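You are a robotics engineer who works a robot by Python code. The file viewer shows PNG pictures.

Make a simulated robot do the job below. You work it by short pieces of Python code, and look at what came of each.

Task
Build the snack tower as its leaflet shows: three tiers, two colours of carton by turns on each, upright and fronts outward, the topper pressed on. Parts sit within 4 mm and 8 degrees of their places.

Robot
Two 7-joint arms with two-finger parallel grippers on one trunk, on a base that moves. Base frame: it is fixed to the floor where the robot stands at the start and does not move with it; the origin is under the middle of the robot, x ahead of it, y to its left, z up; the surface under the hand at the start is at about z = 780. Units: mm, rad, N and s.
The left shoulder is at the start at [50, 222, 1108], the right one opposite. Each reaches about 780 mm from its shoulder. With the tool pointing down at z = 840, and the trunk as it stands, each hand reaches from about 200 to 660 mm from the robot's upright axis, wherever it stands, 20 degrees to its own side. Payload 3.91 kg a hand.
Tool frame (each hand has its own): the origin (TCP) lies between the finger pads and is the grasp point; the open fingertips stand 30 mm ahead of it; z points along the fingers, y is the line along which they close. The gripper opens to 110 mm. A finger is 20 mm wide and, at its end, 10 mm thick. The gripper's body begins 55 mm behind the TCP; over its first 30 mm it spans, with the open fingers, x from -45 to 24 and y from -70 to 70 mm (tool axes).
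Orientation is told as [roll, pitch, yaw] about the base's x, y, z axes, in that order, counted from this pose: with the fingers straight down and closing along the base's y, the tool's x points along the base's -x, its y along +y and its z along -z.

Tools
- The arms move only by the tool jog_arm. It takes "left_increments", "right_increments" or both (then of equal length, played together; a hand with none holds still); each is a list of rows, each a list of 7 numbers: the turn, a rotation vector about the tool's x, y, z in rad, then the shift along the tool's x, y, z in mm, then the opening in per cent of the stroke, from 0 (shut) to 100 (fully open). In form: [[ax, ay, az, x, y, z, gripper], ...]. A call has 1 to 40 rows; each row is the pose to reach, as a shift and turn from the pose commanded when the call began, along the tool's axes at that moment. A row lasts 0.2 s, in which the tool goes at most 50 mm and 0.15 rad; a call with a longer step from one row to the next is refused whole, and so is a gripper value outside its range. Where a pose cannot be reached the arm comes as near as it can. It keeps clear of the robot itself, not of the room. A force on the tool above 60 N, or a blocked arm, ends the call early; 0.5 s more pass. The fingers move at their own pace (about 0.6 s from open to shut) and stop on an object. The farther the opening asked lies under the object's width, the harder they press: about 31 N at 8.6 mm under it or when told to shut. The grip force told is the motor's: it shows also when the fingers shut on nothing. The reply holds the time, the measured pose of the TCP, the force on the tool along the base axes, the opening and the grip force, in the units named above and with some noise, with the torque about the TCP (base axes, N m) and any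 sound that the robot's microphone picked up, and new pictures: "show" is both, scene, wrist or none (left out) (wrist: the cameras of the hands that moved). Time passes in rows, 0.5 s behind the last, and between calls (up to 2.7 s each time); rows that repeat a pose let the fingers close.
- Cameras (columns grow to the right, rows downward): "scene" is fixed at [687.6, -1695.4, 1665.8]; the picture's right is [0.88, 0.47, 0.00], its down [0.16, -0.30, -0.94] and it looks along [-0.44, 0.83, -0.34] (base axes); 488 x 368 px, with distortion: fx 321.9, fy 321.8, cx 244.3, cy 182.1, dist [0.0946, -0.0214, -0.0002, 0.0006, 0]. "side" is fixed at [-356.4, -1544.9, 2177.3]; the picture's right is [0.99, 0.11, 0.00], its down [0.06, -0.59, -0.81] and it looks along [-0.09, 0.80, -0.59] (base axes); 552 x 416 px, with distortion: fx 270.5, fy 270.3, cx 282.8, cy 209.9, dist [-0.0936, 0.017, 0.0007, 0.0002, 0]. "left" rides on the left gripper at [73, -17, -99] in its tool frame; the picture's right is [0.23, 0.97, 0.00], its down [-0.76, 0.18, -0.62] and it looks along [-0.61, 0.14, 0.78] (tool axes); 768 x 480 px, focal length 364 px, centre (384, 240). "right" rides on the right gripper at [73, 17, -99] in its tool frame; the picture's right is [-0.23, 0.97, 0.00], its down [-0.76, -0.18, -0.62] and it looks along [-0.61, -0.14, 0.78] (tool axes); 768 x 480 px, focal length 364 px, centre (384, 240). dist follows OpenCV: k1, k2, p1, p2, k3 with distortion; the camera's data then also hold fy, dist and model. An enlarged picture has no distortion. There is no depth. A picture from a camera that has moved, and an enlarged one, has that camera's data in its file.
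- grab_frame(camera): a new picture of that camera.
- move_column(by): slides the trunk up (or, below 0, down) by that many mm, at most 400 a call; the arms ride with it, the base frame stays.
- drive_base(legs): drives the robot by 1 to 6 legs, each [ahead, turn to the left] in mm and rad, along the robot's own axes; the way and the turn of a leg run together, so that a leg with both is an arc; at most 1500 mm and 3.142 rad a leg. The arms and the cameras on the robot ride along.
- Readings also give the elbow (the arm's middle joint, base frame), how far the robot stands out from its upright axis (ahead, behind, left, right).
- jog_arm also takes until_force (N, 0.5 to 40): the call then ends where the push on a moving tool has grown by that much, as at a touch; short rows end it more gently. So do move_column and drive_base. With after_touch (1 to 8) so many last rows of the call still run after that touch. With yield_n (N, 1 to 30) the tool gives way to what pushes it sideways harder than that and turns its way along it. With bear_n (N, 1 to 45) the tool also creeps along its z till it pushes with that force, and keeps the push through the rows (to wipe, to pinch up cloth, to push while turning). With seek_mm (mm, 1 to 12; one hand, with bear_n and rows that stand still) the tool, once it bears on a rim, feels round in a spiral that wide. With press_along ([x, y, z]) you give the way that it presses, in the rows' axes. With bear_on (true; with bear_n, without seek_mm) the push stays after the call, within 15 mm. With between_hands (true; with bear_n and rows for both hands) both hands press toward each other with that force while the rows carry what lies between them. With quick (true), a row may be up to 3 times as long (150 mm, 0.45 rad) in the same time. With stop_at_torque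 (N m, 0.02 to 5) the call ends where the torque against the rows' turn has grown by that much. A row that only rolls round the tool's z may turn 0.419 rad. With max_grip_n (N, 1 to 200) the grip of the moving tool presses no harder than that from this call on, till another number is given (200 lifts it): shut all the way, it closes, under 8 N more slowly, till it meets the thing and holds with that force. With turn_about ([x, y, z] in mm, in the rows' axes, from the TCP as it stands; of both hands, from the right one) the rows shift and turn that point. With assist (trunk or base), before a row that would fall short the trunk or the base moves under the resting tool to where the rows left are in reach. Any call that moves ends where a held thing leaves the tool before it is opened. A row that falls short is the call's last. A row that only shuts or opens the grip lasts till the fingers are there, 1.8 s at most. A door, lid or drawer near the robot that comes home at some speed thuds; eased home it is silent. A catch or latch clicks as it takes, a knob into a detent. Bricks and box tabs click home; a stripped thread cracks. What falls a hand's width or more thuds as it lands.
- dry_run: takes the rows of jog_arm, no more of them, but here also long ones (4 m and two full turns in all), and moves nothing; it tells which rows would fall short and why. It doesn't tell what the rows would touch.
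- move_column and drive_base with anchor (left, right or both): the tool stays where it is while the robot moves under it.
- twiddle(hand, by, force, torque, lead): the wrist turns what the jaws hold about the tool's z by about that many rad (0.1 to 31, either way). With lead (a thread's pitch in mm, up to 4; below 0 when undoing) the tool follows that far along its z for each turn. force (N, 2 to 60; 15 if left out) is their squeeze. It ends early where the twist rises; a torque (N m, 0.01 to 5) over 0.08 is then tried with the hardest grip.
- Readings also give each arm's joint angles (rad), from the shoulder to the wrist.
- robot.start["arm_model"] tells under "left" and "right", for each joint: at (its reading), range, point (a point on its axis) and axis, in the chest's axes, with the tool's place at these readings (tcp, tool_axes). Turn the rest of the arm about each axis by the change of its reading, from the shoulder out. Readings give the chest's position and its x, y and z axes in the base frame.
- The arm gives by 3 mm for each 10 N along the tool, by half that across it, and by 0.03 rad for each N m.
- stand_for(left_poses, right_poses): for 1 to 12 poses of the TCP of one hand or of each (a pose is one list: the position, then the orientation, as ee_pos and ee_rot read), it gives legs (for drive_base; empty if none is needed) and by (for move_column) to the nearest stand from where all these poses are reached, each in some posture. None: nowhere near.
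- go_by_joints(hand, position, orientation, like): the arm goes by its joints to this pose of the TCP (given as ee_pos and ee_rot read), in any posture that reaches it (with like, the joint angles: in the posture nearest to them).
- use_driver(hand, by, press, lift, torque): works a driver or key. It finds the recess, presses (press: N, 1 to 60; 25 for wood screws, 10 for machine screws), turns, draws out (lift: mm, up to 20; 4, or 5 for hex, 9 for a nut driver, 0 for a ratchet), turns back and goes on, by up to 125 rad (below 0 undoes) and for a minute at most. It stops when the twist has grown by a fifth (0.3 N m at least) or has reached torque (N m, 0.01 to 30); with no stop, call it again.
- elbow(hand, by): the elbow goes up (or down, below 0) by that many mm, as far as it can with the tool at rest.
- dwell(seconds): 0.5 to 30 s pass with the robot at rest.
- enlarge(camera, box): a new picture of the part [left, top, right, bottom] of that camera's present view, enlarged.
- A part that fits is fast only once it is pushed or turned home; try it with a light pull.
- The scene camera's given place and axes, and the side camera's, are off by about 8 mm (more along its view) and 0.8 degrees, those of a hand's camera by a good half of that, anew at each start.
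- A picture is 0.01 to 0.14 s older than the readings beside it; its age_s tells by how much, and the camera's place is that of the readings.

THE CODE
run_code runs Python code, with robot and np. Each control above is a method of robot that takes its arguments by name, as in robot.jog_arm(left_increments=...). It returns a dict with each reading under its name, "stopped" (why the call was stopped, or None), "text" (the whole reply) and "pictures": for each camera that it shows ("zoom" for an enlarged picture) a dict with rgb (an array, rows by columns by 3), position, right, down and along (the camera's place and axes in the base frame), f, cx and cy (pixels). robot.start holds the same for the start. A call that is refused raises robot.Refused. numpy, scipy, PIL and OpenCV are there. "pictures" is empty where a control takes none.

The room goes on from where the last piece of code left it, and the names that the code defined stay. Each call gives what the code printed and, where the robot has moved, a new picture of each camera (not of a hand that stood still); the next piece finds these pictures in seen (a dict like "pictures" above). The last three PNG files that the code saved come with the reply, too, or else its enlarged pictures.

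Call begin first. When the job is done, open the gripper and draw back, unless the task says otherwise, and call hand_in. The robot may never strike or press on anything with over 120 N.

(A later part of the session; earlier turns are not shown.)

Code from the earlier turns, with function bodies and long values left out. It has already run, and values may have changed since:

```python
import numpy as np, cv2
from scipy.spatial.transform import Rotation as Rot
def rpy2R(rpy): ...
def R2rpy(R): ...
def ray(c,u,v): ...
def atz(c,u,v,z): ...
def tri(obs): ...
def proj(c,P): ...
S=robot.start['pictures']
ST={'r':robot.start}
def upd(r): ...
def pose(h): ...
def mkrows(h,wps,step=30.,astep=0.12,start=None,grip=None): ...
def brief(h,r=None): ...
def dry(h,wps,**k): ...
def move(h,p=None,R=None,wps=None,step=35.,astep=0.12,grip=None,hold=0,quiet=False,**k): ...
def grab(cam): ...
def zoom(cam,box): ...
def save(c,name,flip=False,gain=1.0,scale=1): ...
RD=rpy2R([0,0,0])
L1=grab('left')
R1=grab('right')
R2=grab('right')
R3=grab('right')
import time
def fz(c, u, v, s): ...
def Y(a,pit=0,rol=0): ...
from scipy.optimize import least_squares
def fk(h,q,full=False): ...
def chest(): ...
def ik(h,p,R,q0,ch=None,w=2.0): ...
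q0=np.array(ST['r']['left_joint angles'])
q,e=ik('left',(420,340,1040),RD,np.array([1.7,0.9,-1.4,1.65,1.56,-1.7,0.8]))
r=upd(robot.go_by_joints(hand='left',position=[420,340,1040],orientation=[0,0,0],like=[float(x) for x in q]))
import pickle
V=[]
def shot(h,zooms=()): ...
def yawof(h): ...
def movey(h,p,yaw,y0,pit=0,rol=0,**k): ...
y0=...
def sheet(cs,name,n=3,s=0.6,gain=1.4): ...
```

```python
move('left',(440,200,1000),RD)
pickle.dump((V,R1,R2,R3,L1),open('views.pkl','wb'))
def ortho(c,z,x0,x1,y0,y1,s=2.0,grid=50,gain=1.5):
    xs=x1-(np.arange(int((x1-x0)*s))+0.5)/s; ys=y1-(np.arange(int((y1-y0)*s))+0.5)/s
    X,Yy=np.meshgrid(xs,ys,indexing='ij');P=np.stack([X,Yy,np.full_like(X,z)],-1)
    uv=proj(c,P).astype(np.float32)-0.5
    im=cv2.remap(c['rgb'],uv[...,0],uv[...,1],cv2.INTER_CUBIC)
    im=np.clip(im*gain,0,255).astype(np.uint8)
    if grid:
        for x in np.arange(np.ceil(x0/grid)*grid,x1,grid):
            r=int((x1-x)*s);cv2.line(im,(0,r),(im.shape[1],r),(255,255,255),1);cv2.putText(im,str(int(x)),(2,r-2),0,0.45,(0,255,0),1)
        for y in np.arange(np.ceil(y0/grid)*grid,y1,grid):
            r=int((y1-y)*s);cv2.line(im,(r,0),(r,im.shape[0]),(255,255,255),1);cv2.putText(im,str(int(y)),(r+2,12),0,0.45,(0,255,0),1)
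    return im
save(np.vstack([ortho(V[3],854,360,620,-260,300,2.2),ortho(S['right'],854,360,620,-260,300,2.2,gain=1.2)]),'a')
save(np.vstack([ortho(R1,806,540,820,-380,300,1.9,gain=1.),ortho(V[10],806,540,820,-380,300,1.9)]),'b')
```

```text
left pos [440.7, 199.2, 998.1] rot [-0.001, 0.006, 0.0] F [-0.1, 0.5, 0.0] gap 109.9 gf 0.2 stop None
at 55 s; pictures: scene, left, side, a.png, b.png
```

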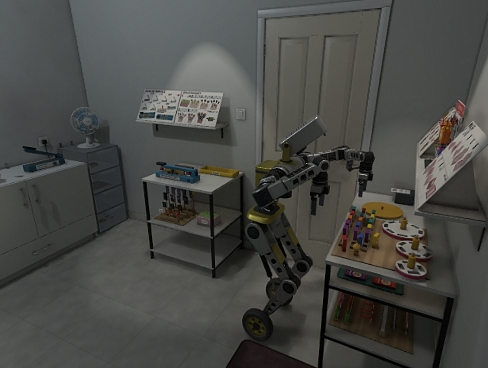

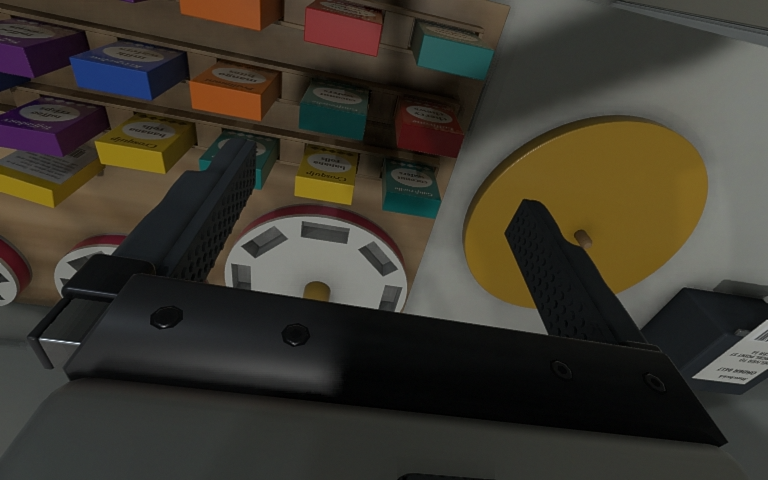

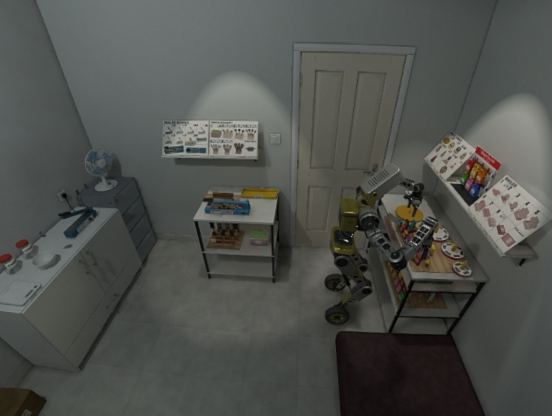

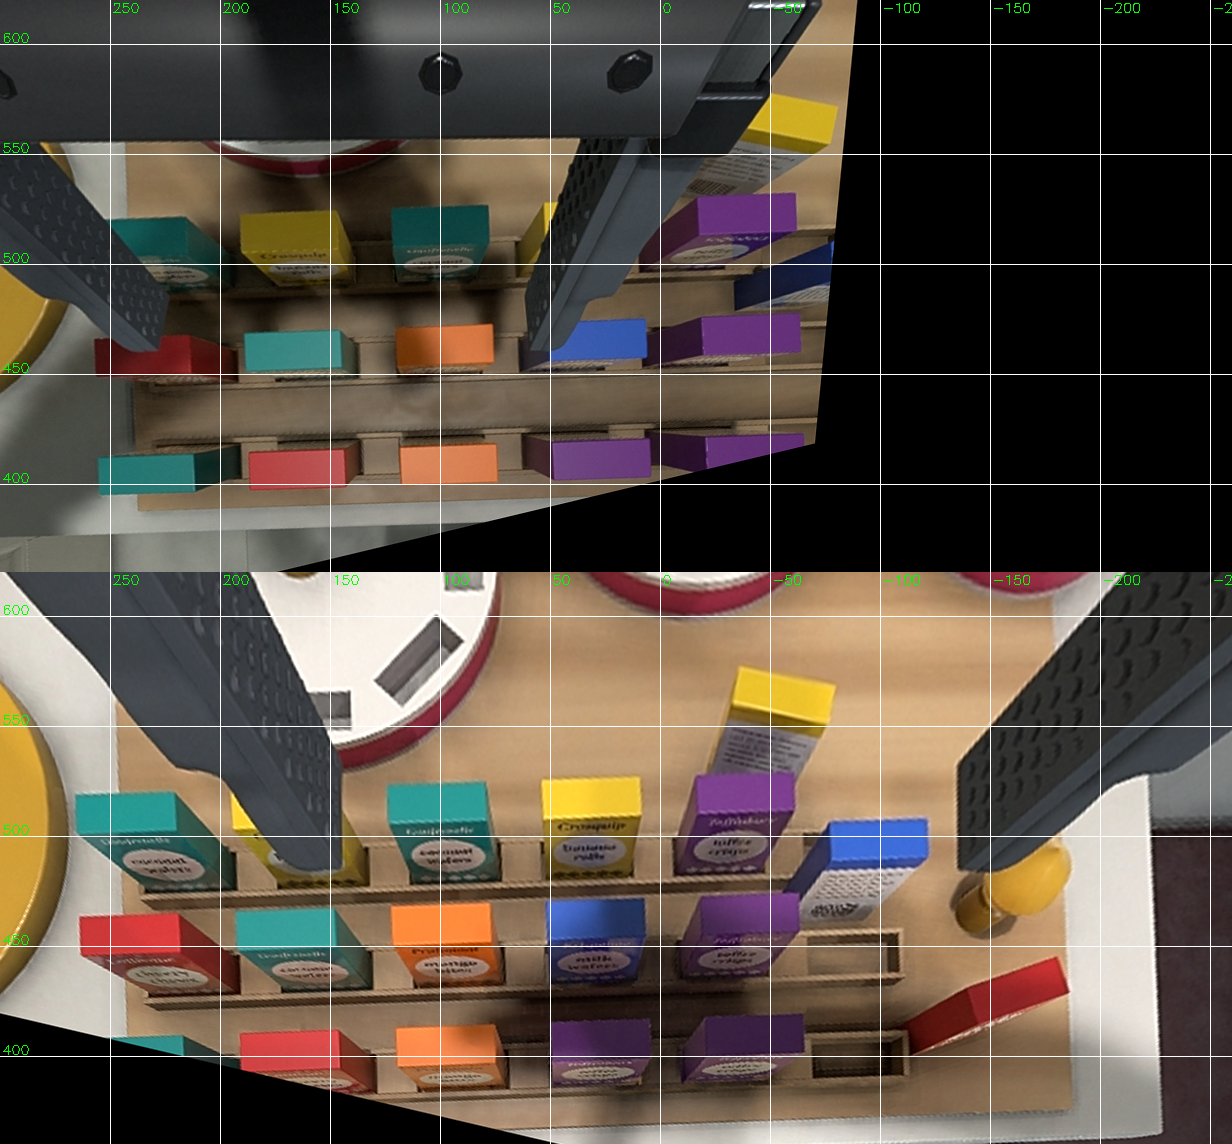

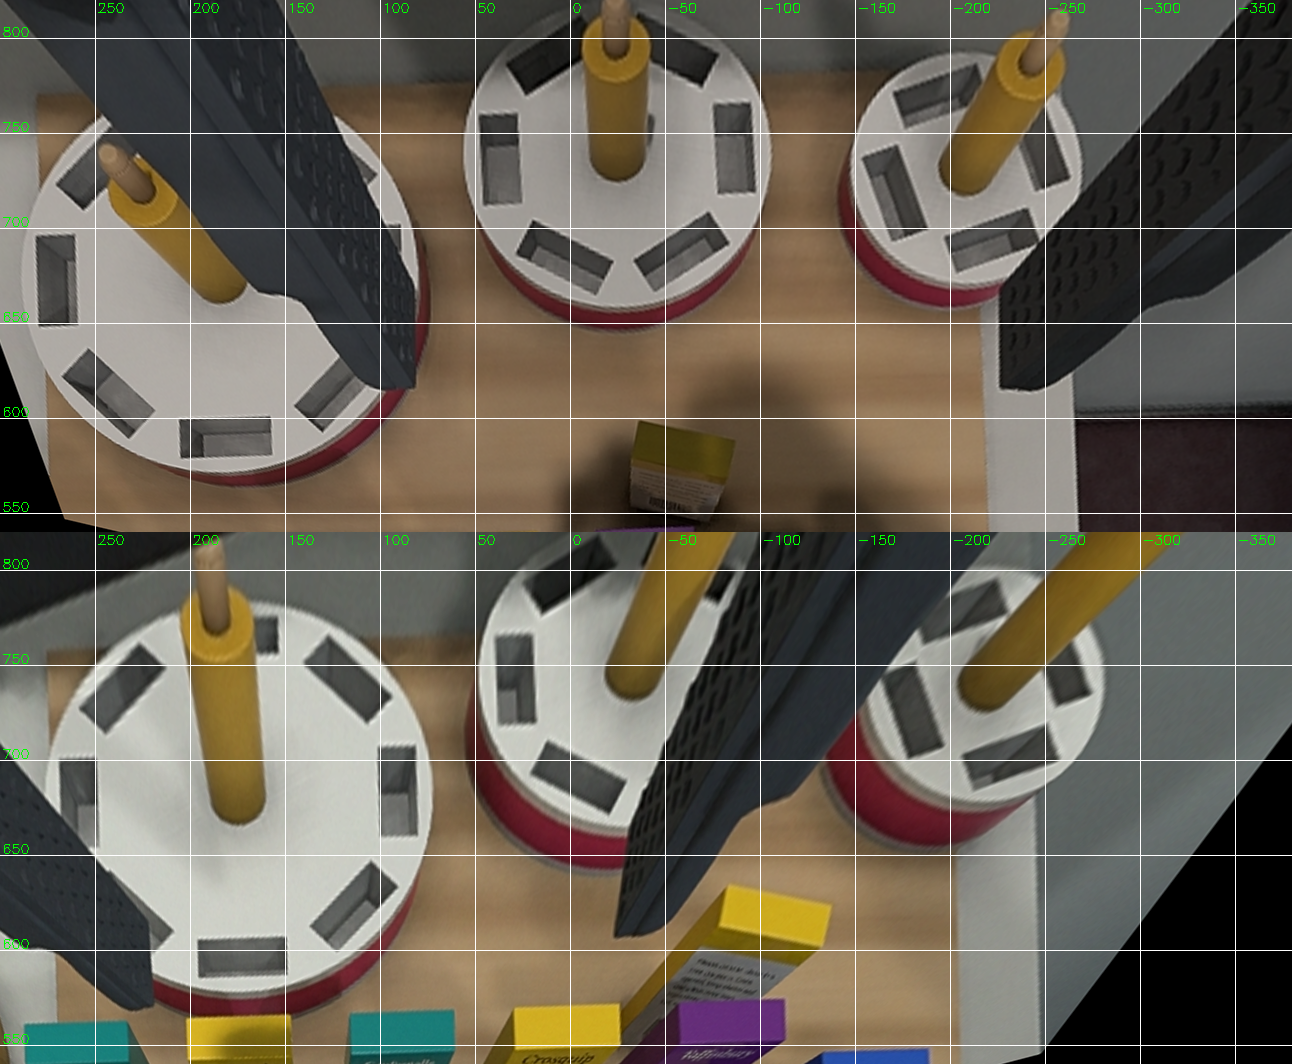

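```python
from scipy.ndimage import map_coordinates, gaussian_filter
MP={'left':[[(0,480),(20,335),(60,285),(90,253),(112,252),(175,178),(205,165),(215,148),(232,135),(259,138),(257,192),(208,281),(536,327),(502,235),(524,195),(547,203),(567,238),(590,248),(652,340),(665,345),(768,470),(768,480)]],
 'right':[[(0,480),(73,365),(100,336),(120,336),(183,241),(203,230),(232,190),(250,188),(272,225),(228,331),(596,277),(530,178),(529,128),(560,121),(592,153),(620,157),(715,249),(732,250),(768,288),(768,480)]]}
MASK={}
for h in MP:
    m=np.zeros((480,768),np.uint8);cv2.fillPoly(m,[np.array(p,np.int32) for p in MP[h]],1);MASK[h]=cv2.dilate(m,np.ones((9,9),np.uint8))>0
HE={'left':np.zeros(6),'right':np.zeros(6)}
def corr(c,he=None,h=None):
    he=HE[h or c['hand']] if he is None else he
    M=np.stack([c['right'],c['down'],c['along']],1);U,_,Vt=np.linalg.svd(M);M=U@Vt
    M2=M@Rot.from_rotvec(he[3:]*1e-3).as_matrix()
    d=dict(c);d['position']=np.array(c['position'])+M@he[:3];d['right'],d['down'],d['along']=M2.T
    return d
def rect(cx,cy,z,yaw,t,w,ns=(4,8),m=0.8):
    # t along the yaw direction, w across; returns points, tangents
    a=np.array([np.cos(yaw),np.sin(yaw),0]);b=np.array([-a[1],a[0],0]);o=np.array([cx,cy,z]);P=[];T=[]
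    for s in (1,-1):
        u=np.linspace(-m,m,ns[1])[:,None];P.append(o+s*a*t/2+u*b*w/2);T.append(np.tile(s*b,(ns[1],1)))
        u=np.linspace(-m,m,ns[0])[:,None]*0.8;P.append(o+s*b*w/2+u*a*t/2);T.append(np.tile(-s*a,(ns[0],1)))
    return np.vstack(P),np.vstack(T)
def circ(cx,cy,z,r,n=48):
    a=np.arange(n)*2*np.pi/n
    return np.stack([cx+r*np.cos(a),cy+r*np.sin(a),np.full(n,z)],1),np.stack([-np.sin(a),np.cos(a),0*a],1)
def tiermodel(x,y,z,yaw,n,r,R,pt,pw):
    L=[rect(x+r*np.cos(yaw+k*2*np.pi/n),y+r*np.sin(yaw+k*2*np.pi/n),z,yaw+k*2*np.pi/n,pt,pw) for k in range(n)]
    if R: L.append(circ(x,y,z,R))
    return np.vstack([l[0] for l in L]),np.vstack([l[1] for l in L])
def detect(c,P,T,rng=4.,thr=2.5,sig=None,pol=None):
    if 'sm' not in c: c['sm']=np.stack([gaussian_filter(c['rgb'][...,k].astype(np.float32),0.7) for k in range(3)],-1)
    cc=corr(c);uv=proj(cc,P);t=proj(cc,P+T*0.5)-uv;t/=np.linalg.norm(t,axis=1)[:,None]+1e-9;n=np.stack([-t[:,1],t[:,0]],1)
    H,W=c['rgb'].shape[:2];dep=(P-cc['position'])@cc['along']
    ok=(dep>30)&(uv[:,0]>6)&(uv[:,0]<W-6)&(uv[:,1]>6)&(uv[:,1]<H-6)
    full=(uv-[c['cx'],c['cy']])*364.4/c['f']+[384,240]
    mk=c.get('mask',MASK[c['hand']])
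    ok&=~mk[np.clip(full[:,1],0,479).astype(int),np.clip(full[:,0],0,767).astype(int)]
    idx=np.where(ok)[0];uv=uv[idx];n=n[idx];t=t[idx]
    s=np.arange(-rng-1,rng+1.01,0.5)
    pr=0
    for o in (-1.5,0,1.5):
        q=uv[:,None,:]+s[None,:,None]*n[:,None,:]+o*t[:,None,:]-0.5
        pr=pr+np.stack([map_coordinates(c['sm'][...,k],[q[...,1],q[...,0]],order=1,mode='nearest') for k in range(3)],-1)/3
    d=pr[:,2:]-pr[:,:-2];g=np.linalg.norm(d,axis=-1);s=s[1:-1]
    if pol is not None:
        pp=np.asarray(pol)[idx][:,None];g=np.where(pp*d.sum(-1)<0,0,g)
    pk=np.zeros_like(g,bool);pk[:,1:-1]=(g[:,1:-1]>=g[:,:-2])&(g[:,1:-1]>g[:,2:])
    sc=np.sqrt(g)*pk*np.exp(-s**2/(2*(sig or rng*0.7)**2));j=np.clip(sc.argmax(1),1,len(s)-2);i=np.arange(len(j))
    a,b,e=g[i,j-1],g[i,j],g[i,j+1];off=np.clip(0.5*(a-e)/(a-2*b+e-1e-9),-1,1)*0.5
    good=(b>thr)&(sc.max(1)>0) if len(j) else np.zeros(0,bool)
    return idx[good],(uv+(s[j]+off)[:,None]*n)[good],n[good]
def fit(views,model,x0,rngs=(6,4,2.5,2),hands=(),prior=None,verbose=True,fs=0.5):
    x=np.array(x0,float);nx=len(x)
    for rng in rngs:
        o=model(x);P,T=o[:2];pol=o[2] if len(o)>2 else None
        D=[detect(c,P,T,rng*max(1,c['f']/364.4*0.7),pol=pol) for c in views]
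        def f(z):
            P=model(z[:nx])[0];he={h:z[nx+6*i:nx+6*i+6] for i,h in enumerate(hands)};out=[]
            for c,(idx,q,n) in zip(views,D):
                cc=corr(c,he.get(c['hand']));out.append(((proj(cc,P[idx])-q)*n).sum(1)/max(1,c['f']/364.4*0.7))
            if prior is not None: out.append((z[:nx]-x0)/prior*0.3)
            for h in hands: out.append(he[h]/np.array([4,4,4,8,8,8])*0.3)
            return np.concatenate(out)
        z=np.r_[x,np.concatenate([HE[h] for h in hands]) if hands else []]
        s=least_squares(f,z,loss='cauchy',f_scale=max(fs,rng/5),x_scale='jac',max_nfev=15)
        x=s.x[:nx]
        for i,h in enumerate(hands): HE[h]=s.x[nx+6*i:nx+6*i+6]
    if verbose:
        k=0;o=[]
        for idx,_,_ in D:
            o.append((len(idx),round(float(np.median(np.abs(s.fun[k:k+len(idx)]))),2) if len(idx) else None));k+=len(idx)
        print('n,med res',o)
    return x
def overlay(c,P,s=2,gain=1.5,col=(0,255,0)):
    im=np.clip(cv2.resize(c['rgb'],None,fx=s,fy=s,interpolation=cv2.INTER_CUBIC)*gain,0,255).astype(np.uint8)
    for u,v in proj(corr(c),P):
        if abs(u)<5000 and abs(v)<5000: cv2.circle(im,(int(round((u*s-0.5)*16)),int(round((v*s-0.5)*16))),16,col,-1,cv2.LINE_AA,4)
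    return im
names=[r+str(i) for r in 'ABC' for i in range(1,6)]+['LY','LB','LR']
COL=dict(zip(names,'teal red orange purple purple red teal orange blue purple teal yellow teal yellow purple yellow blue red'.split()))
init=[]
for j in range(3):
    for i in range(5): init.append([404+54*j+2.3*i,233.5-69*i+2*j,0.033])
init+=[[564,-57,-0.18],[499,-99,0.04],[430,-163,0.4]]
def gmodel(x):
    W,Tk,zt,pw,pt,z2=x[:6];L=[]
    for k in range(18):
        a=x[6+3*k:9+3*k];L.append(rect(a[0],a[1],zt,a[2],Tk,W))
    for k,n in enumerate((8,6,4)):
        a=x[60+5*k:65+5*k];L.append(tiermodel(a[0],a[1],z2,a[2],n,a[3],a[4],pt,pw))
    return np.vstack([l[0] for l in L]),np.vstack([l[1] for l in L])
gx=np.r_[44,18,854,48,20,809,np.ravel(init),675,176,0.02,85,103,735,-27,np.pi/2+0.03,62,81,728,-209,0.28,41,61]
save(np.vstack([overlay(V[k],gmodel(gx)[0])[:600] for k in (2,6)]),'a')
```

```text
at 55 s; pictures: a.png
```

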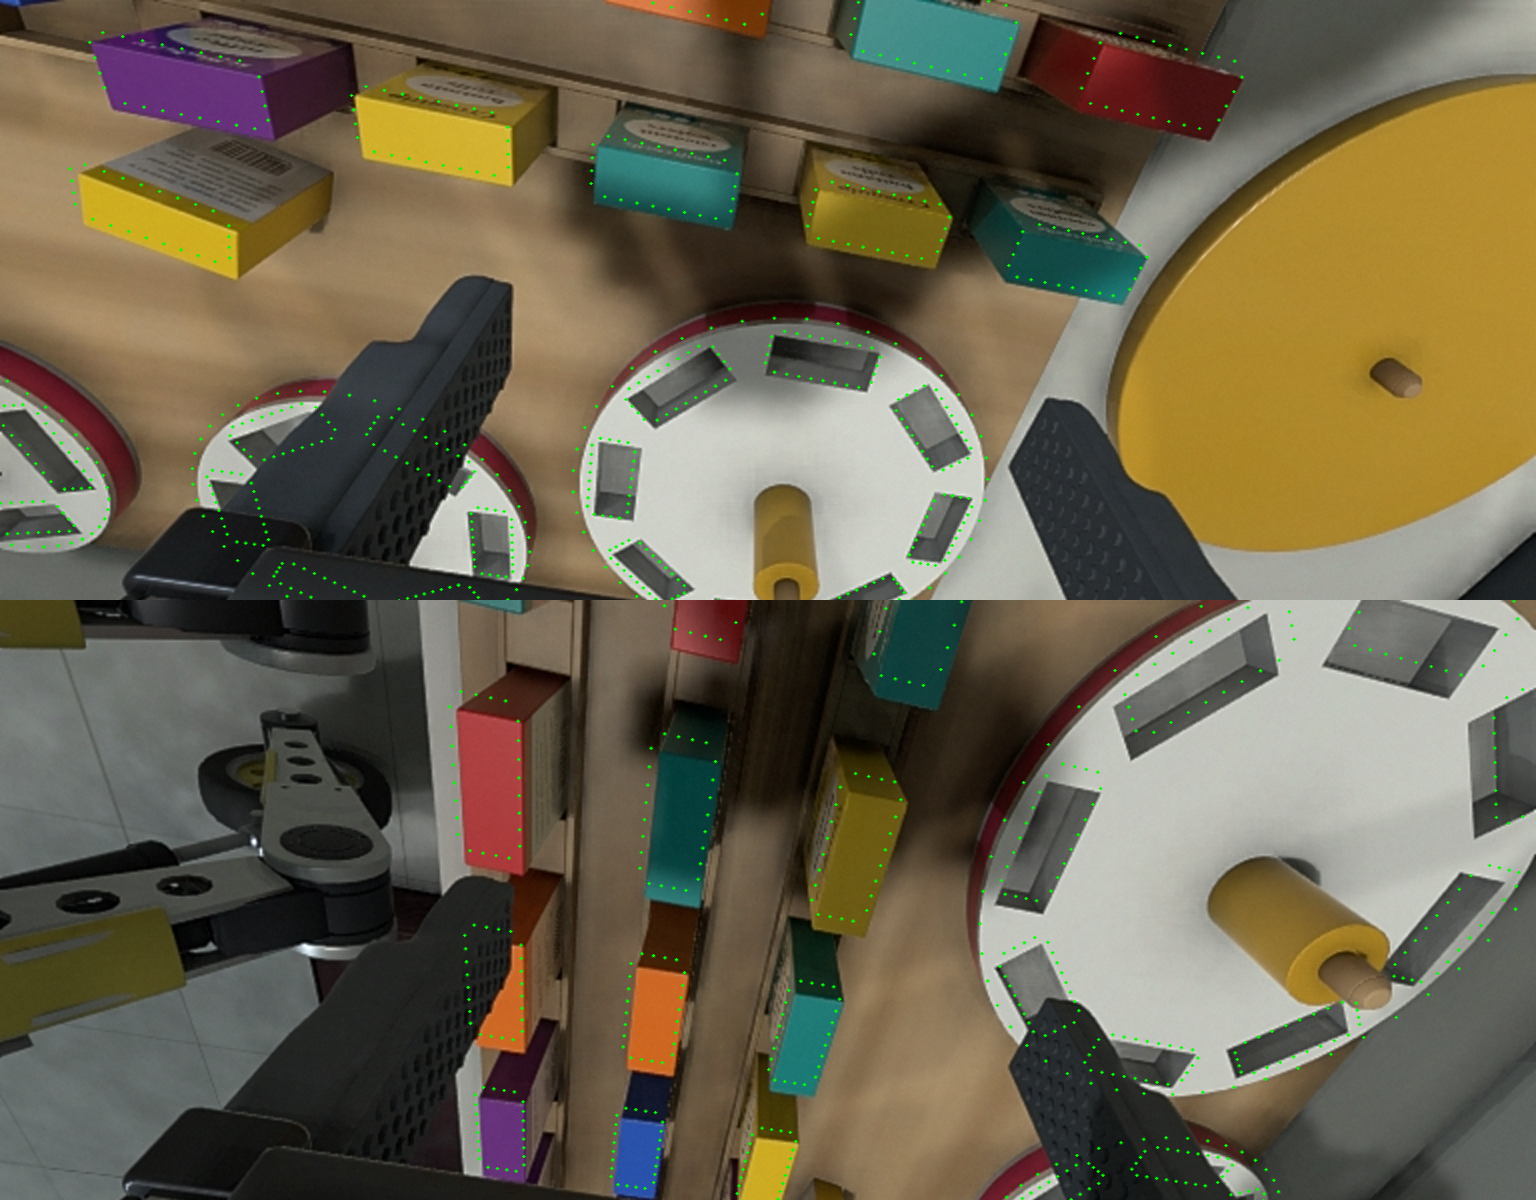

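```python
def tmod(x):
    P,T=tiermodel(x[0],x[1],x[2],x[3],8,x[4],None,x[5],x[6]);return P,T,np.full(len(P),POL)
for POL in (1,-1):
    HE['left']=np.zeros(6)
    tx=fit(V,tmod,[675,176,809,0.02,85,20,48],rngs=(12,10,8,5,3,2),hands=('left',),prior=np.array([5,5,5,.05,2,1,1]))
    print(POL,tx,HE['left'])
```

```text
n,med res [(71, 0.33), (74, 0.65), (157, 0.36), (0, None), (97, 0.26), (84, 0.41), (152, 0.26), (61, 0.22), (15, 0.78), (148, 0.34), (153, 0.38)]
1 [673.301 175.826 812.064   0.038  84.074  20.122  47.122] [-5.737 -2.296 -7.411 -7.45  14.189 -0.636]
n,med res [(40, 0.61), (30, 0.63), (90, 0.54), (8, 0.65), (56, 0.39), (43, 0.65), (92, 0.45), (33, 0.52), (15, 0.99), (69, 0.6), (67, 0.43)]
-1 [674.014 175.86  811.608   0.041  92.39   19.225  40.232] [-5.552 -0.777 -7.608 -3.147 13.526 -0.633]
at 55 s; pictures: none, as the robot has not moved
```

```python
POL=1;HE['left']=np.zeros(6)
tx=fit(V,tmod,[675,176,809,0.02,85,20,48],rngs=(12,10,8,5,3,2),hands=('left',),prior=np.array([5,5,5,.05,2,1,1]))
def gmodel(x):
    W,Tk,zt,pw,pt,z2=x[:6];L=[]
    for k in range(18):
        a=x[6+3*k:9+3*k];L.append(rect(a[0],a[1],zt,a[2],Tk,W))
    pol=[0]*(24*18)
    for k,n in enumerate((8,6,4)):
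        a=x[60+5*k:65+5*k];L.append(tiermodel(a[0],a[1],z2,a[2],n,a[3],a[4],pt,pw));pol+=[1]*(24*n)+[0]*48
    return np.vstack([l[0] for l in L]),np.vstack([l[1] for l in L]),np.array(pol)
gx=np.r_[44,18,857,47.1,20.1,812,np.ravel(init),673.3,175.8,0.038,84,102,733,-27,np.pi/2+0.03,62,80,726,-209,0.28,41,60]
pri=np.r_[1,1,4,1,1,4,np.tile([4,4,.05],18),np.tile([4,4,.05,2,2],3)]
t=time.time()
gx=fit(V,gmodel,gx,rngs=(7,5),prior=pri)
gx=fit(V,gmodel,gx,rngs=(4,3,2,2),hands=('left',),prior=pri)
print(time.time()-t,gx[:6],HE['left']);print(gx[6:60].reshape(-1,3));print(gx[60:].reshape(3,5))
save(np.vstack([overlay(V[k],gmodel(gx)[0])[:600] for k in (1,6)]),'a')
```

```text
n,med res [(71, 0.33), (74, 0.65), (157, 0.36), (0, None), (97, 0.26), (84, 0.41), (152, 0.26), (61, 0.22), (15, 0.78), (148, 0.34), (153, 0.38)]
n,med res [(398, 0.48), (458, 0.91), (480, 0.42), (309, 0.51), (396, 0.48), (380, 0.91), (395, 0.28), (381, 0.35), (366, 0.5), (446, 0.35), (656, 0.37)]
n,med res [(394, 0.36), (419, 1.05), (460, 0.31), (308, 0.4), (393, 0.4), (359, 1.0), (395, 0.23), (378, 0.23), (347, 0.39), (413, 0.35), (643, 0.41)]
57.17172384262085 [ 44.664  17.824 856.716  47.143  20.123 812.058] [-5.958 -1.144 -7.636 -4.203 15.207 -3.214]
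[[ 400.834  231.808    0.047]
 [ 403.384  162.071    0.051]
 [ 406.484   92.361    0.049]
 [ 409.393   22.408    0.043]
 [ 411.309  -47.938    0.05 ]
 [ 455.813  234.262    0.041]
 [ 458.667  164.255    0.042]
 [ 461.615   94.175    0.043]
 [ 464.586   24.64     0.042]
 [ 467.479  -45.576    0.056]
 [ 510.802  236.169    0.046]
 [ 513.759  166.412    0.047]
 [ 516.721   96.487    0.044]
 [ 519.547   26.845    0.044]
 [ 522.66   -43.904    0.044]
 [ 567.498  -61.19    -0.186]
 [ 500.994 -103.865   -0.031]
 [ 430.    -163.       0.4  ]]
[[ 673.346  176.287    0.041   84.113  102.242]
 [ 739.125  -29.297    1.632   61.116   80.196]
 [ 732.862 -210.495    0.352   40.281   61.017]]
at 55 s; pictures: a.png
```

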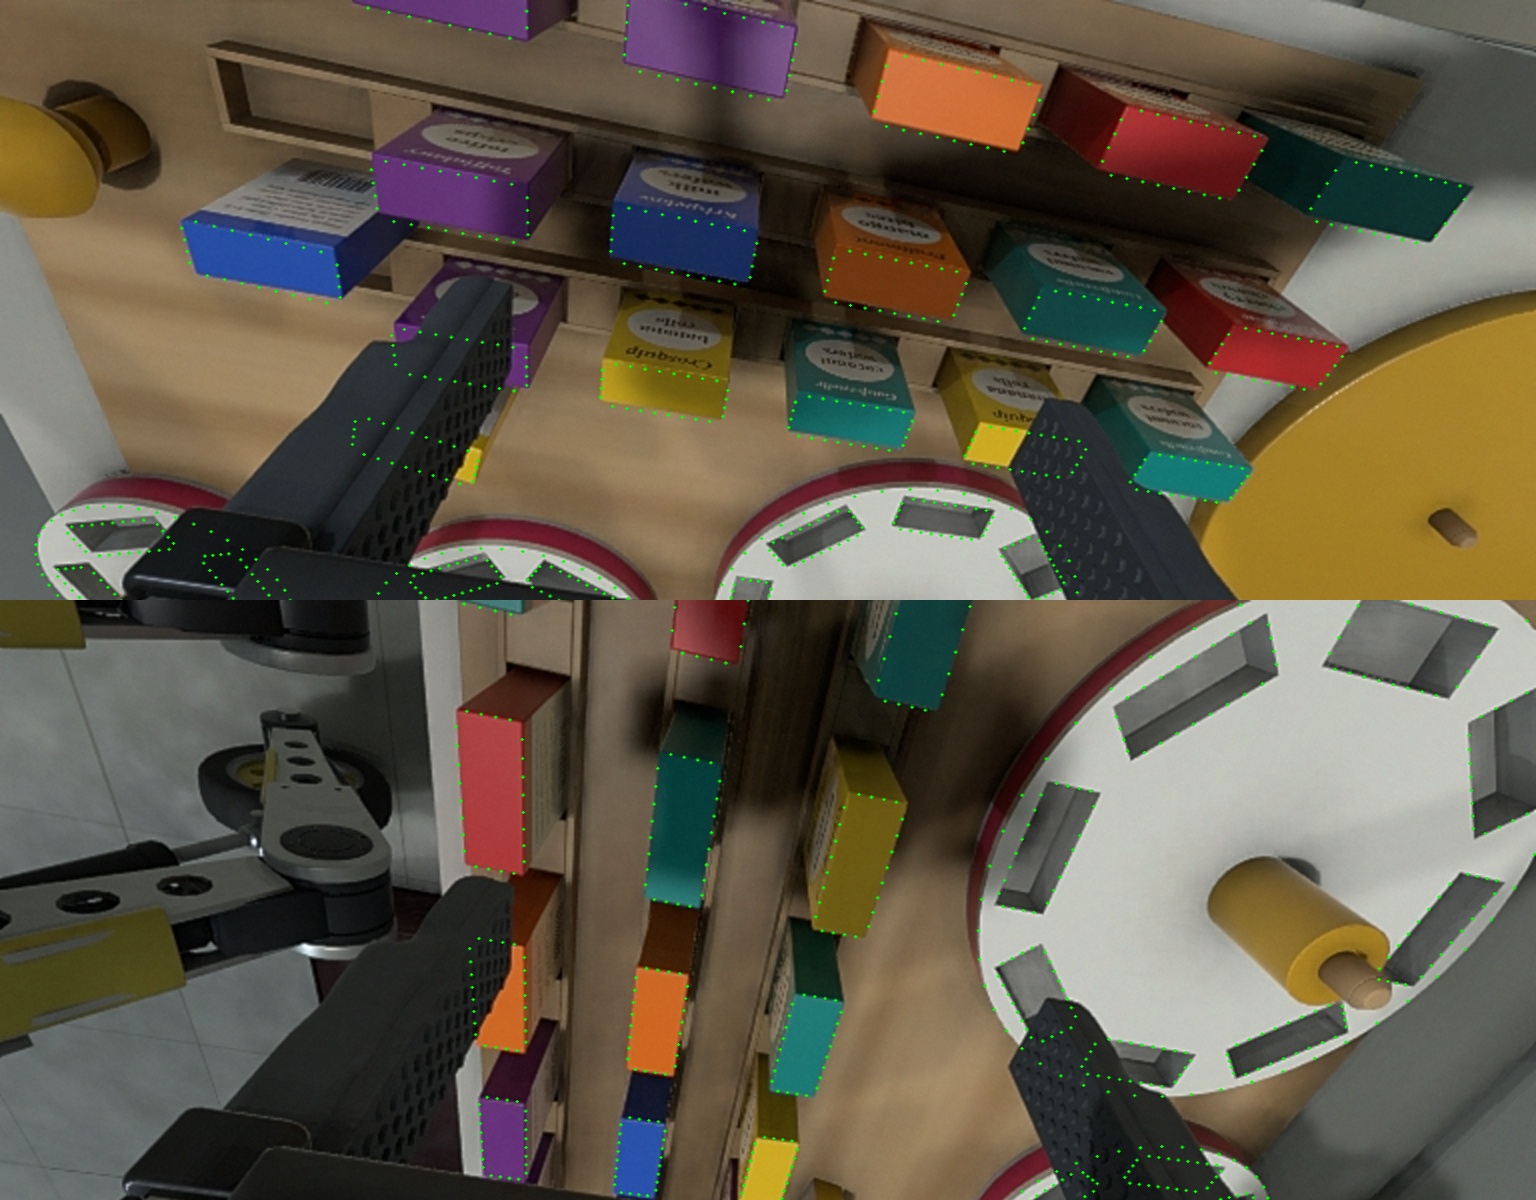

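```python
def fitview(c,P,T,pol=None,rngs=(4,3,2),sp=(2,2,2,5,5,5)):
    # per-view rigid correction, in base axes about the TCP
    z=np.zeros(6);tp=c['tool'][0]
    def ap(z): return (P-tp)@Rot.from_rotvec(z[3:]*1e-3).as_matrix()+tp-z[:3]
    cc=corr(c)
    for rng in rngs:
        idx,q,n=detect(c,ap(z),T,rng,pol=pol)
        s=least_squares(lambda z:np.r_[((proj(cc,ap(z)[idx])-q)*n).sum(1),z/np.array(sp)*0.3],z,loss='cauchy',f_scale=0.5);z=s.x
    return z,np.median(np.abs(s.fun))
P,T,pol=gmodel(gx)
for k,c in enumerate(V):
    z,m=fitview(c,P,T,pol);print(k,c['tool'][0],z,round(m,2))
```

```text
0 [436.5 168.6 963. ] [-0.154  0.24   0.834 -1.141  0.805  0.347] 0.2
1 [453.7  51.5 977.8] [ 0.897  0.477  0.765 -2.991 -0.717  0.426] 0.19
2 [519.6 130.9 991. ] [ 0.244 -0.655  1.317 -0.047  4.414  0.993] 0.17
3 [469.7 129.9 959.4] [-0.384  0.601 -0.737 -3.011 -2.373 -0.385] 0.37
4 [481.5  48.3 968.5] [-0.524  0.306 -0.056 -4.452 -1.973  1.291] 0.15
5 [500.4  59.9 981.6] [-0.421 -0.386 -1.36  -0.498 -5.078 -0.36 ] 0.23
6 [488.1 169.6 968.5] [-0.025 -0.513 -0.537  2.467 -0.61   0.313] 0.13
7 [501.9  50.7 967.6] [-0.13   0.122  0.361  0.333  0.538 -1.317] 0.14
8 [529.9 141.3 973.5] [-0.953  0.715 -0.179  3.105 -4.764 -1.46 ] 0.24
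9 [499.4 128.6 960.1] [-0.61  -0.168  1.784  5.175  1.305  0.748] 0.12
10 [469.3 131.6 970.9] [-0.23   0.643  0.483  1.521  0.478  0.12 ] 0.16
at 55 s; pictures: none, as the robot has not moved
```

```python
VB=[]
y0=0
for p,a in [((470,380,930),0),((520,350,930),1.5),((520,430,930),-1.57),((480,390,1000),0)]:
    movey('left',p,a,y0);y0=a
    VB.append(shot('left',[(290,60,482,260)]))
sheet(VB+[c['z'][0] for c in VB],'a',n=2,s=0.8)
```

```text
left pos [470.0, 378.9, 929.7] rot [0.0, 0.004, -0.001] F [-0.5, 0.6, -0.6] gap 109.9 gf 0.0 stop None
left pos [518.7, 352.4, 930.8] rot [-0.008, -0.003, 1.501] F [0.6, 0.5, 0.1] gap 109.9 gf 0.2 stop None
left pos [520.0, 428.9, 930.1] rot [-0.002, -0.003, -1.573] F [0.2, 0.9, 0.4] gap 109.9 gf 0.0 stop None
left pos [478.3, 390.3, 1000.9] rot [0.002, 0.0, 0.001] F [0.0, 0.1, 0.5] gap 109.9 gf 0.0 stop None
at 70 s; pictures: scene, left, side, a.png
```

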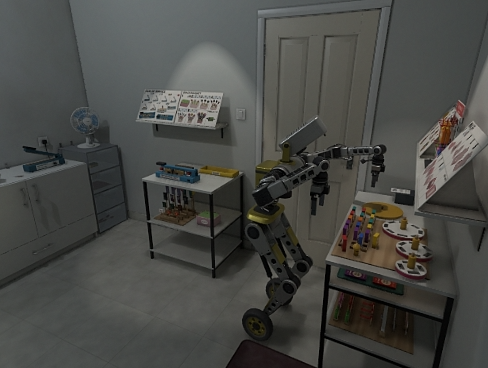

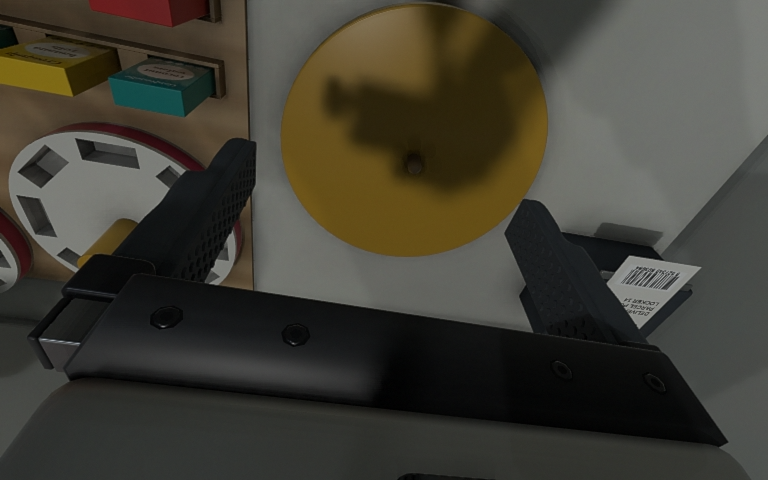

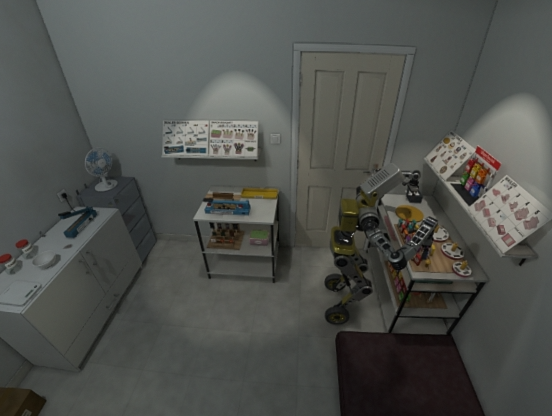

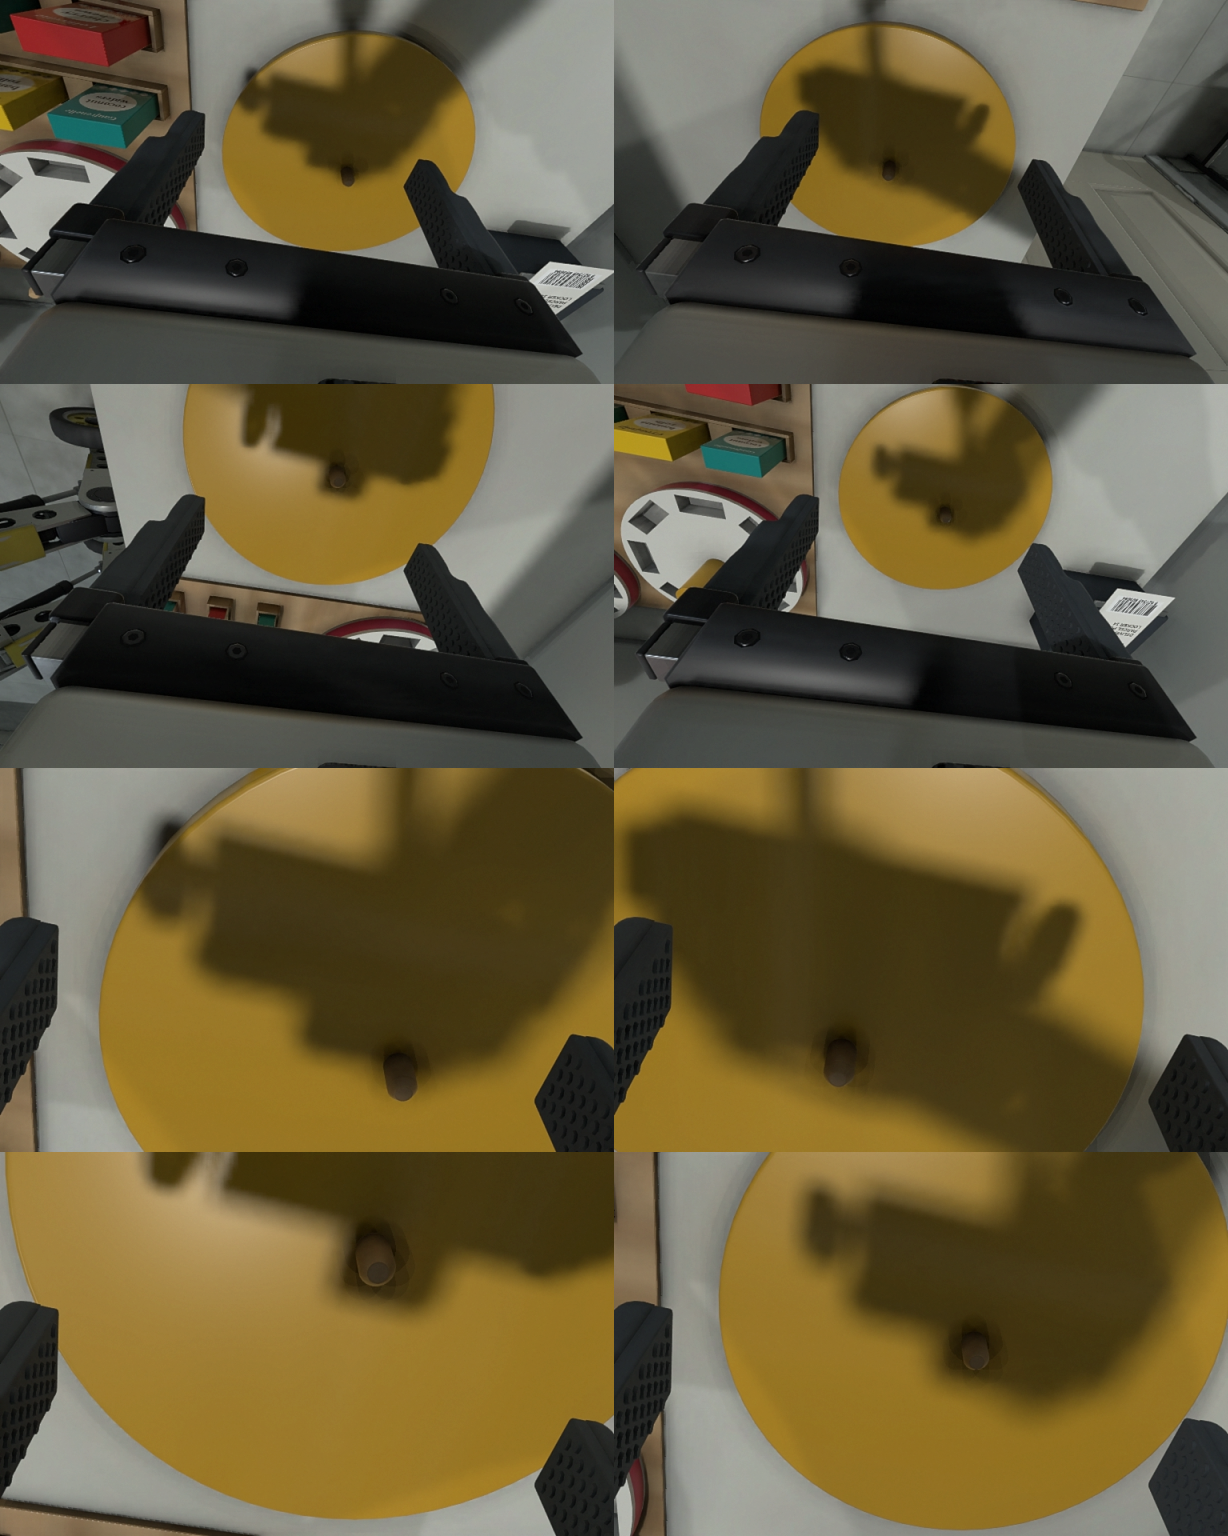

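```python
for c in VB:
    for z in c['z']: z['hand']='left';z['tool']=c['tool']
zs=[c['z'][0] for c in VB]
pk=tri([(corr(zs[0]),402/.8,(1091-768)/.8),(corr(zs[1]),(839-614)/.8,(1076-768)/.8),(corr(zs[2]),378/.8,(1272-1152)/.8),(corr(zs[3]),(975-614)/.8,(1361-1152)/.8)]);print('peg top',pk)
bx=fit(VB,lambda x:circ(x[0],x[1],x[2],x[3],120),[pk[0][0],pk[0][1],795,120],rngs=(12,8,4,2));print(bx)
# big tier peg top
print('tier peg top',tri([(corr(V[6]),1376/2,(993-600)/2),(corr(V[10]),421,310)]))
# mat corner
print('mat corner',tri([(corr(V[1]),1424/2,76/2),(corr(V[3]),563,55)]))
P=np.vstack([circ(673.3,176.3,812,14,24)[0],circ(673.3,176.3,872,14,24)[0],circ(673.3,176.3,892,4,12)[0],circ(673.3,176.3,784,102,120)[0],circ(bx[0],bx[1],bx[2],bx[3],120)[0],circ(bx[0],bx[1],780,bx[3],120)[0],circ(bx[0],bx[1],pk[0][2],4,8)[0]])
save(np.vstack([overlay(V[k],P)[:680] for k in (10,6)]),'a')
```

```text
peg top (array([540.181, 432.375, 816.959]), [0.6, 0.6, 0.2, 0.2])
n,med res [(90, 0.54), (83, 0.45), (68, 0.2), (110, 0.63)]
[540.117 432.892 798.253 119.853]
tier peg top (array([683.441, 174.834, 874.956]), [1.6, 1.6])
mat corner (array([368.593, 228.267, 841.19 ]), [0.0, 0.0])
at 70 s; pictures: a.png
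```

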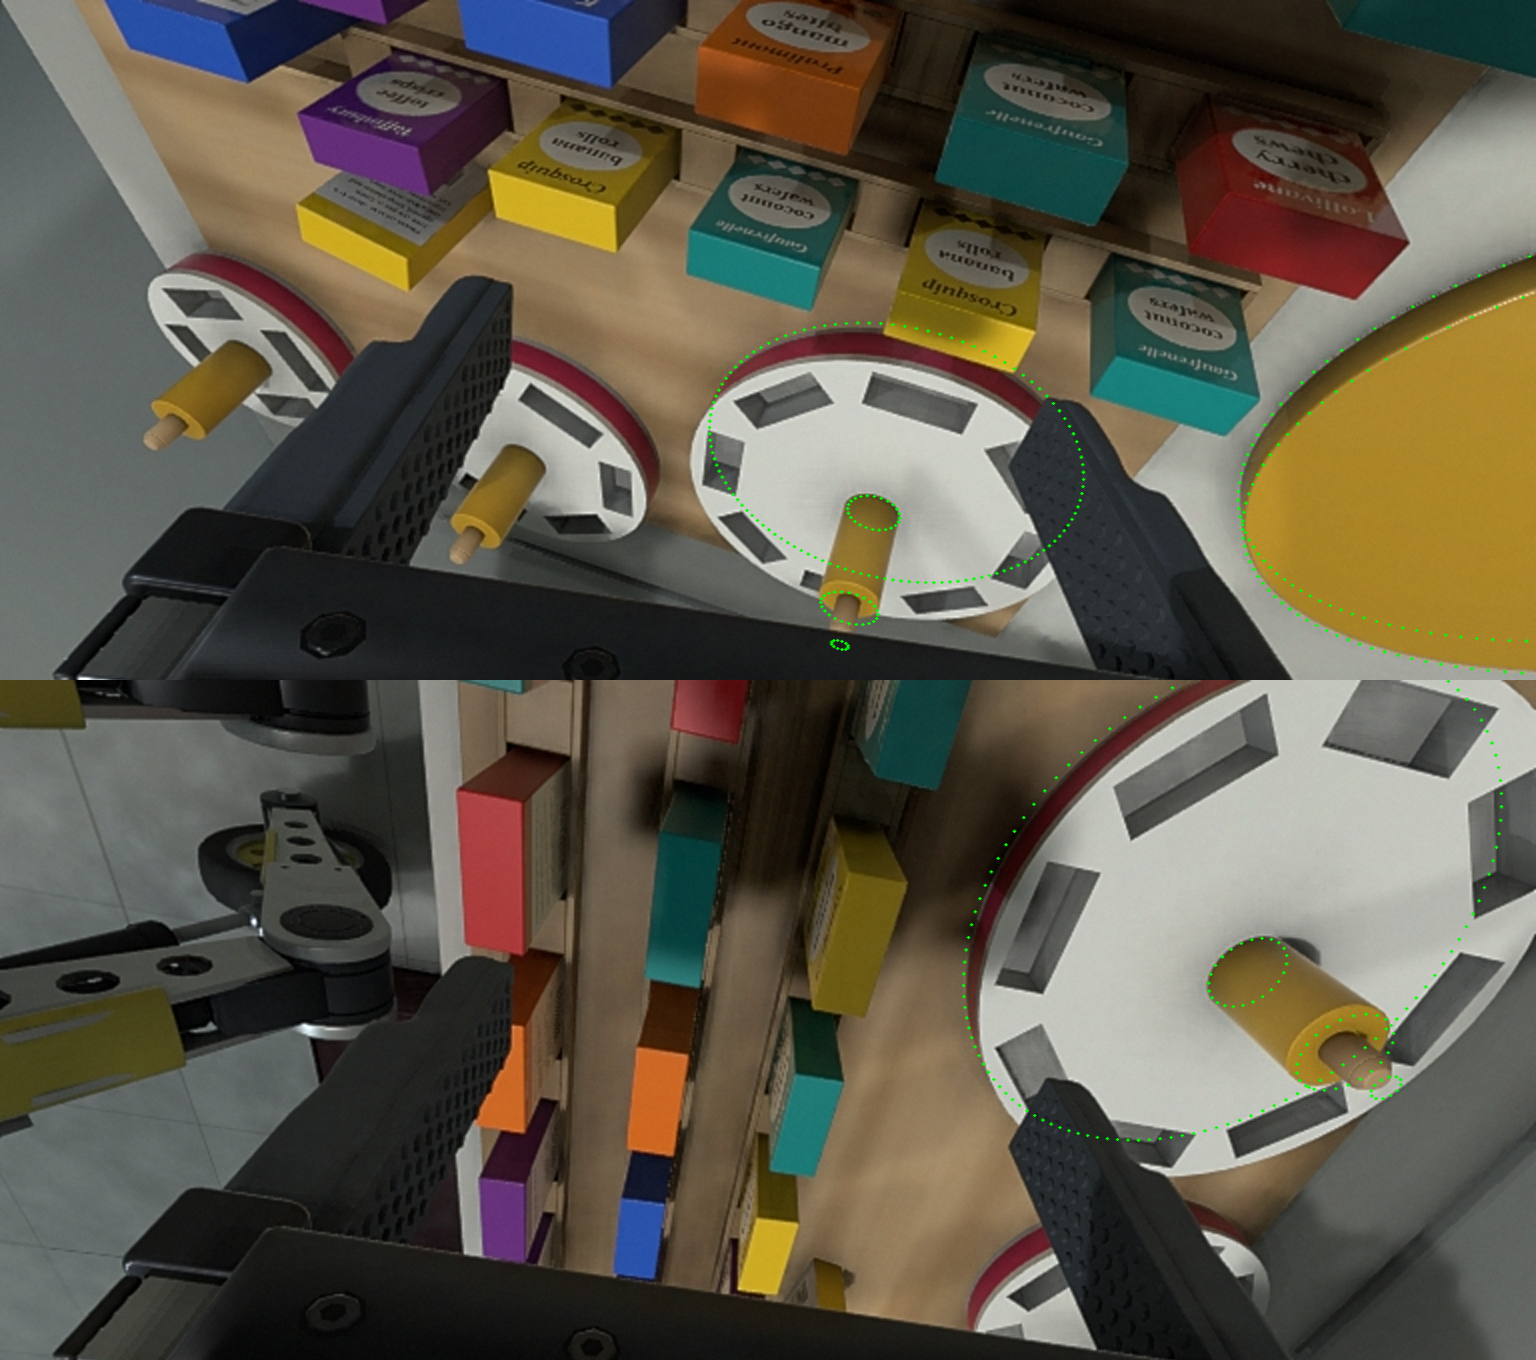

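```python
za=zoom('scene',[230,190,370,350]);zb=zoom('side',[310,220,420,335])
save(np.vstack([np.pad(za['rgb'],((0,0),(0,max(0,zb['rgb'].shape[1]-za['rgb'].shape[1])),(0,0))),np.pad(zb['rgb'],((0,0),(0,max(0,za['rgb'].shape[1]-zb['rgb'].shape[1])),(0,0)))]),'a',gain=1.8,scale=1.6)
print(za['rgb'].shape,zb['rgb'].shape)
def P6(p,R): return [float(v) for v in list(p)+list(R2rpy(R))]
print(robot.stand_for(left_poses=[P6((624,433,900),Y(0)),P6((599,492,900),Y(0)),P6((411,-48,860),Y(0)),P6((673,176,860),Y(0)),P6((401,232,860),Y(0))])['text'])
```

```text
(372, 488, 3) (417, 552, 3)
legs: [[0.0, -1.571], [-150.0, 0.0], [0.0, 0.524]]
by: 100.0
at 70 s; pictures: scene, side, a.png
```

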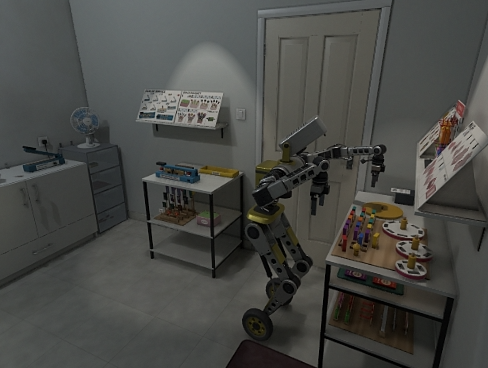

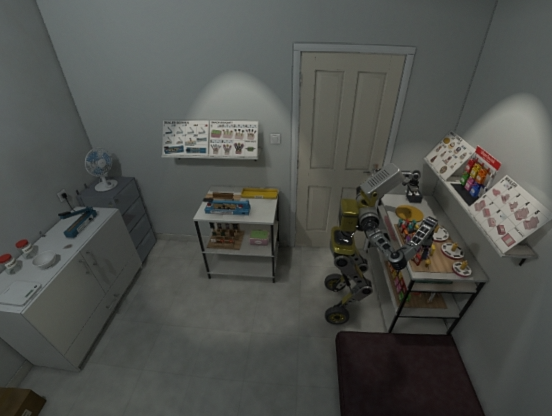

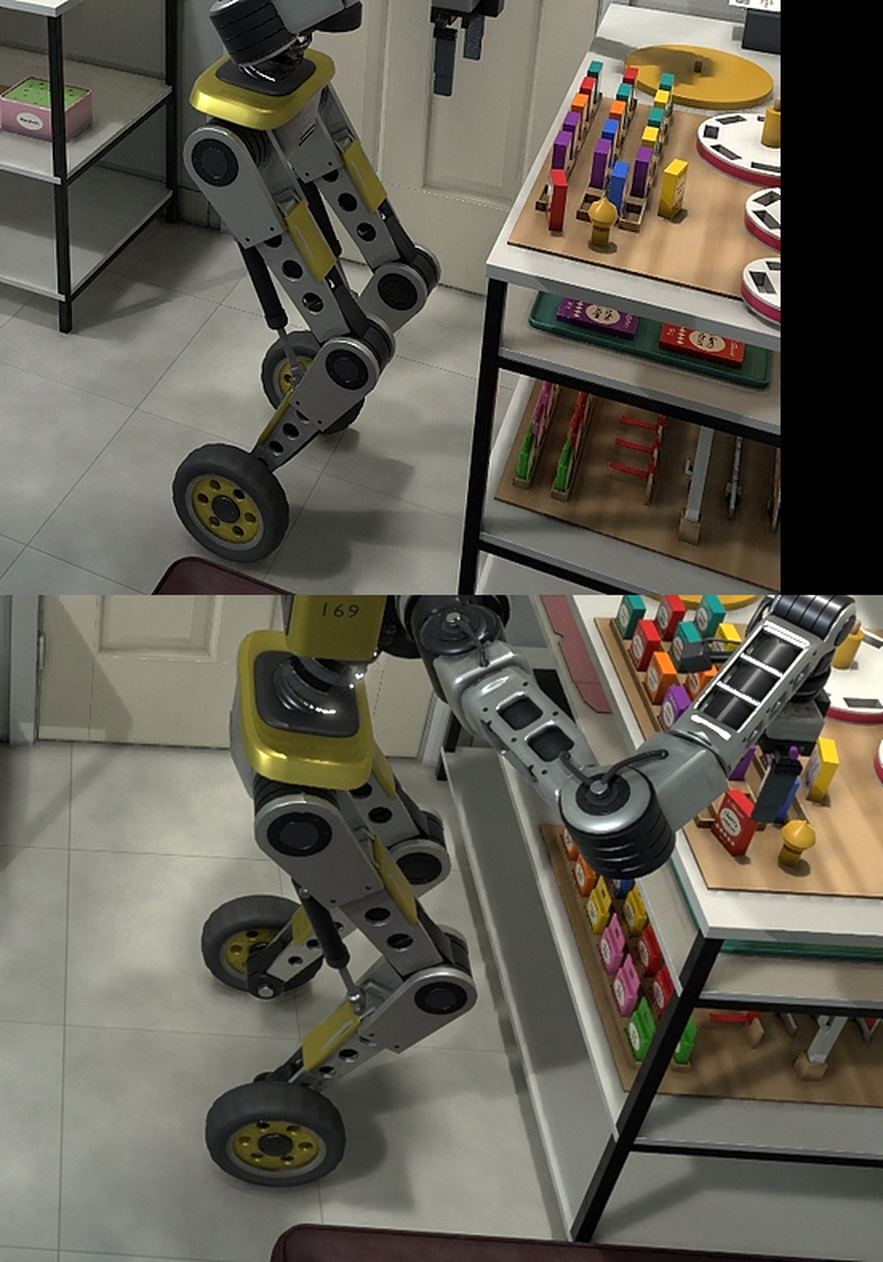

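```python
def t2(a,b): return tri([(za,a[0]/1.6,a[1]/1.6),(zb,b[0]/1.6,b[1]/1.6-372)])
print('knee R hub',t2((347,370),(438,997)))
print('knee R front',t2((378,372),(478,995)))
print('knee L hub',t2((398,291),(420,866)))
print('wheel R',t2((226,509),(275,1145)))
print('table corner',t2((487,263),(707,925)))
print('hip',t2((214,161),(296,833)))
for c,(u,v) in [(R2,(212,131)),(R3,(37,174))]: print(atz(c,u,v,783))
print(atz(corr(V[6]),430/2,20/2,783),atz(corr(V[6]),448/2,320/2,783))
print(atz(S['left'],706,123,783))
```

```text
knee R hub (array([ 158.305, -152.313,  409.742]), [2.5, 2.5])
knee R front (array([ 209.775, -155.804,  426.883]), [2.9, 2.9])
knee L hub (array([162.736,  84.578, 415.502]), [1.3, 1.3])
wheel R (array([ -31.515, -194.073,   79.615]), [4.5, 4.5])
table corner (array([ 389.026, -288.354,  758.028]), [1.2, 1.2])
hip (array([ -79.076, -156.471,  722.317]), [3.5, 3.5])
[ 372.954 -290.393  783.   ]
[ 372.888 -284.179  783.   ]
[362.216 188.524 783.   ] [365.177  74.983 783.   ]
[343.308 738.413 783.   ]
at 70 s; pictures: none, as the robot has not moved
```

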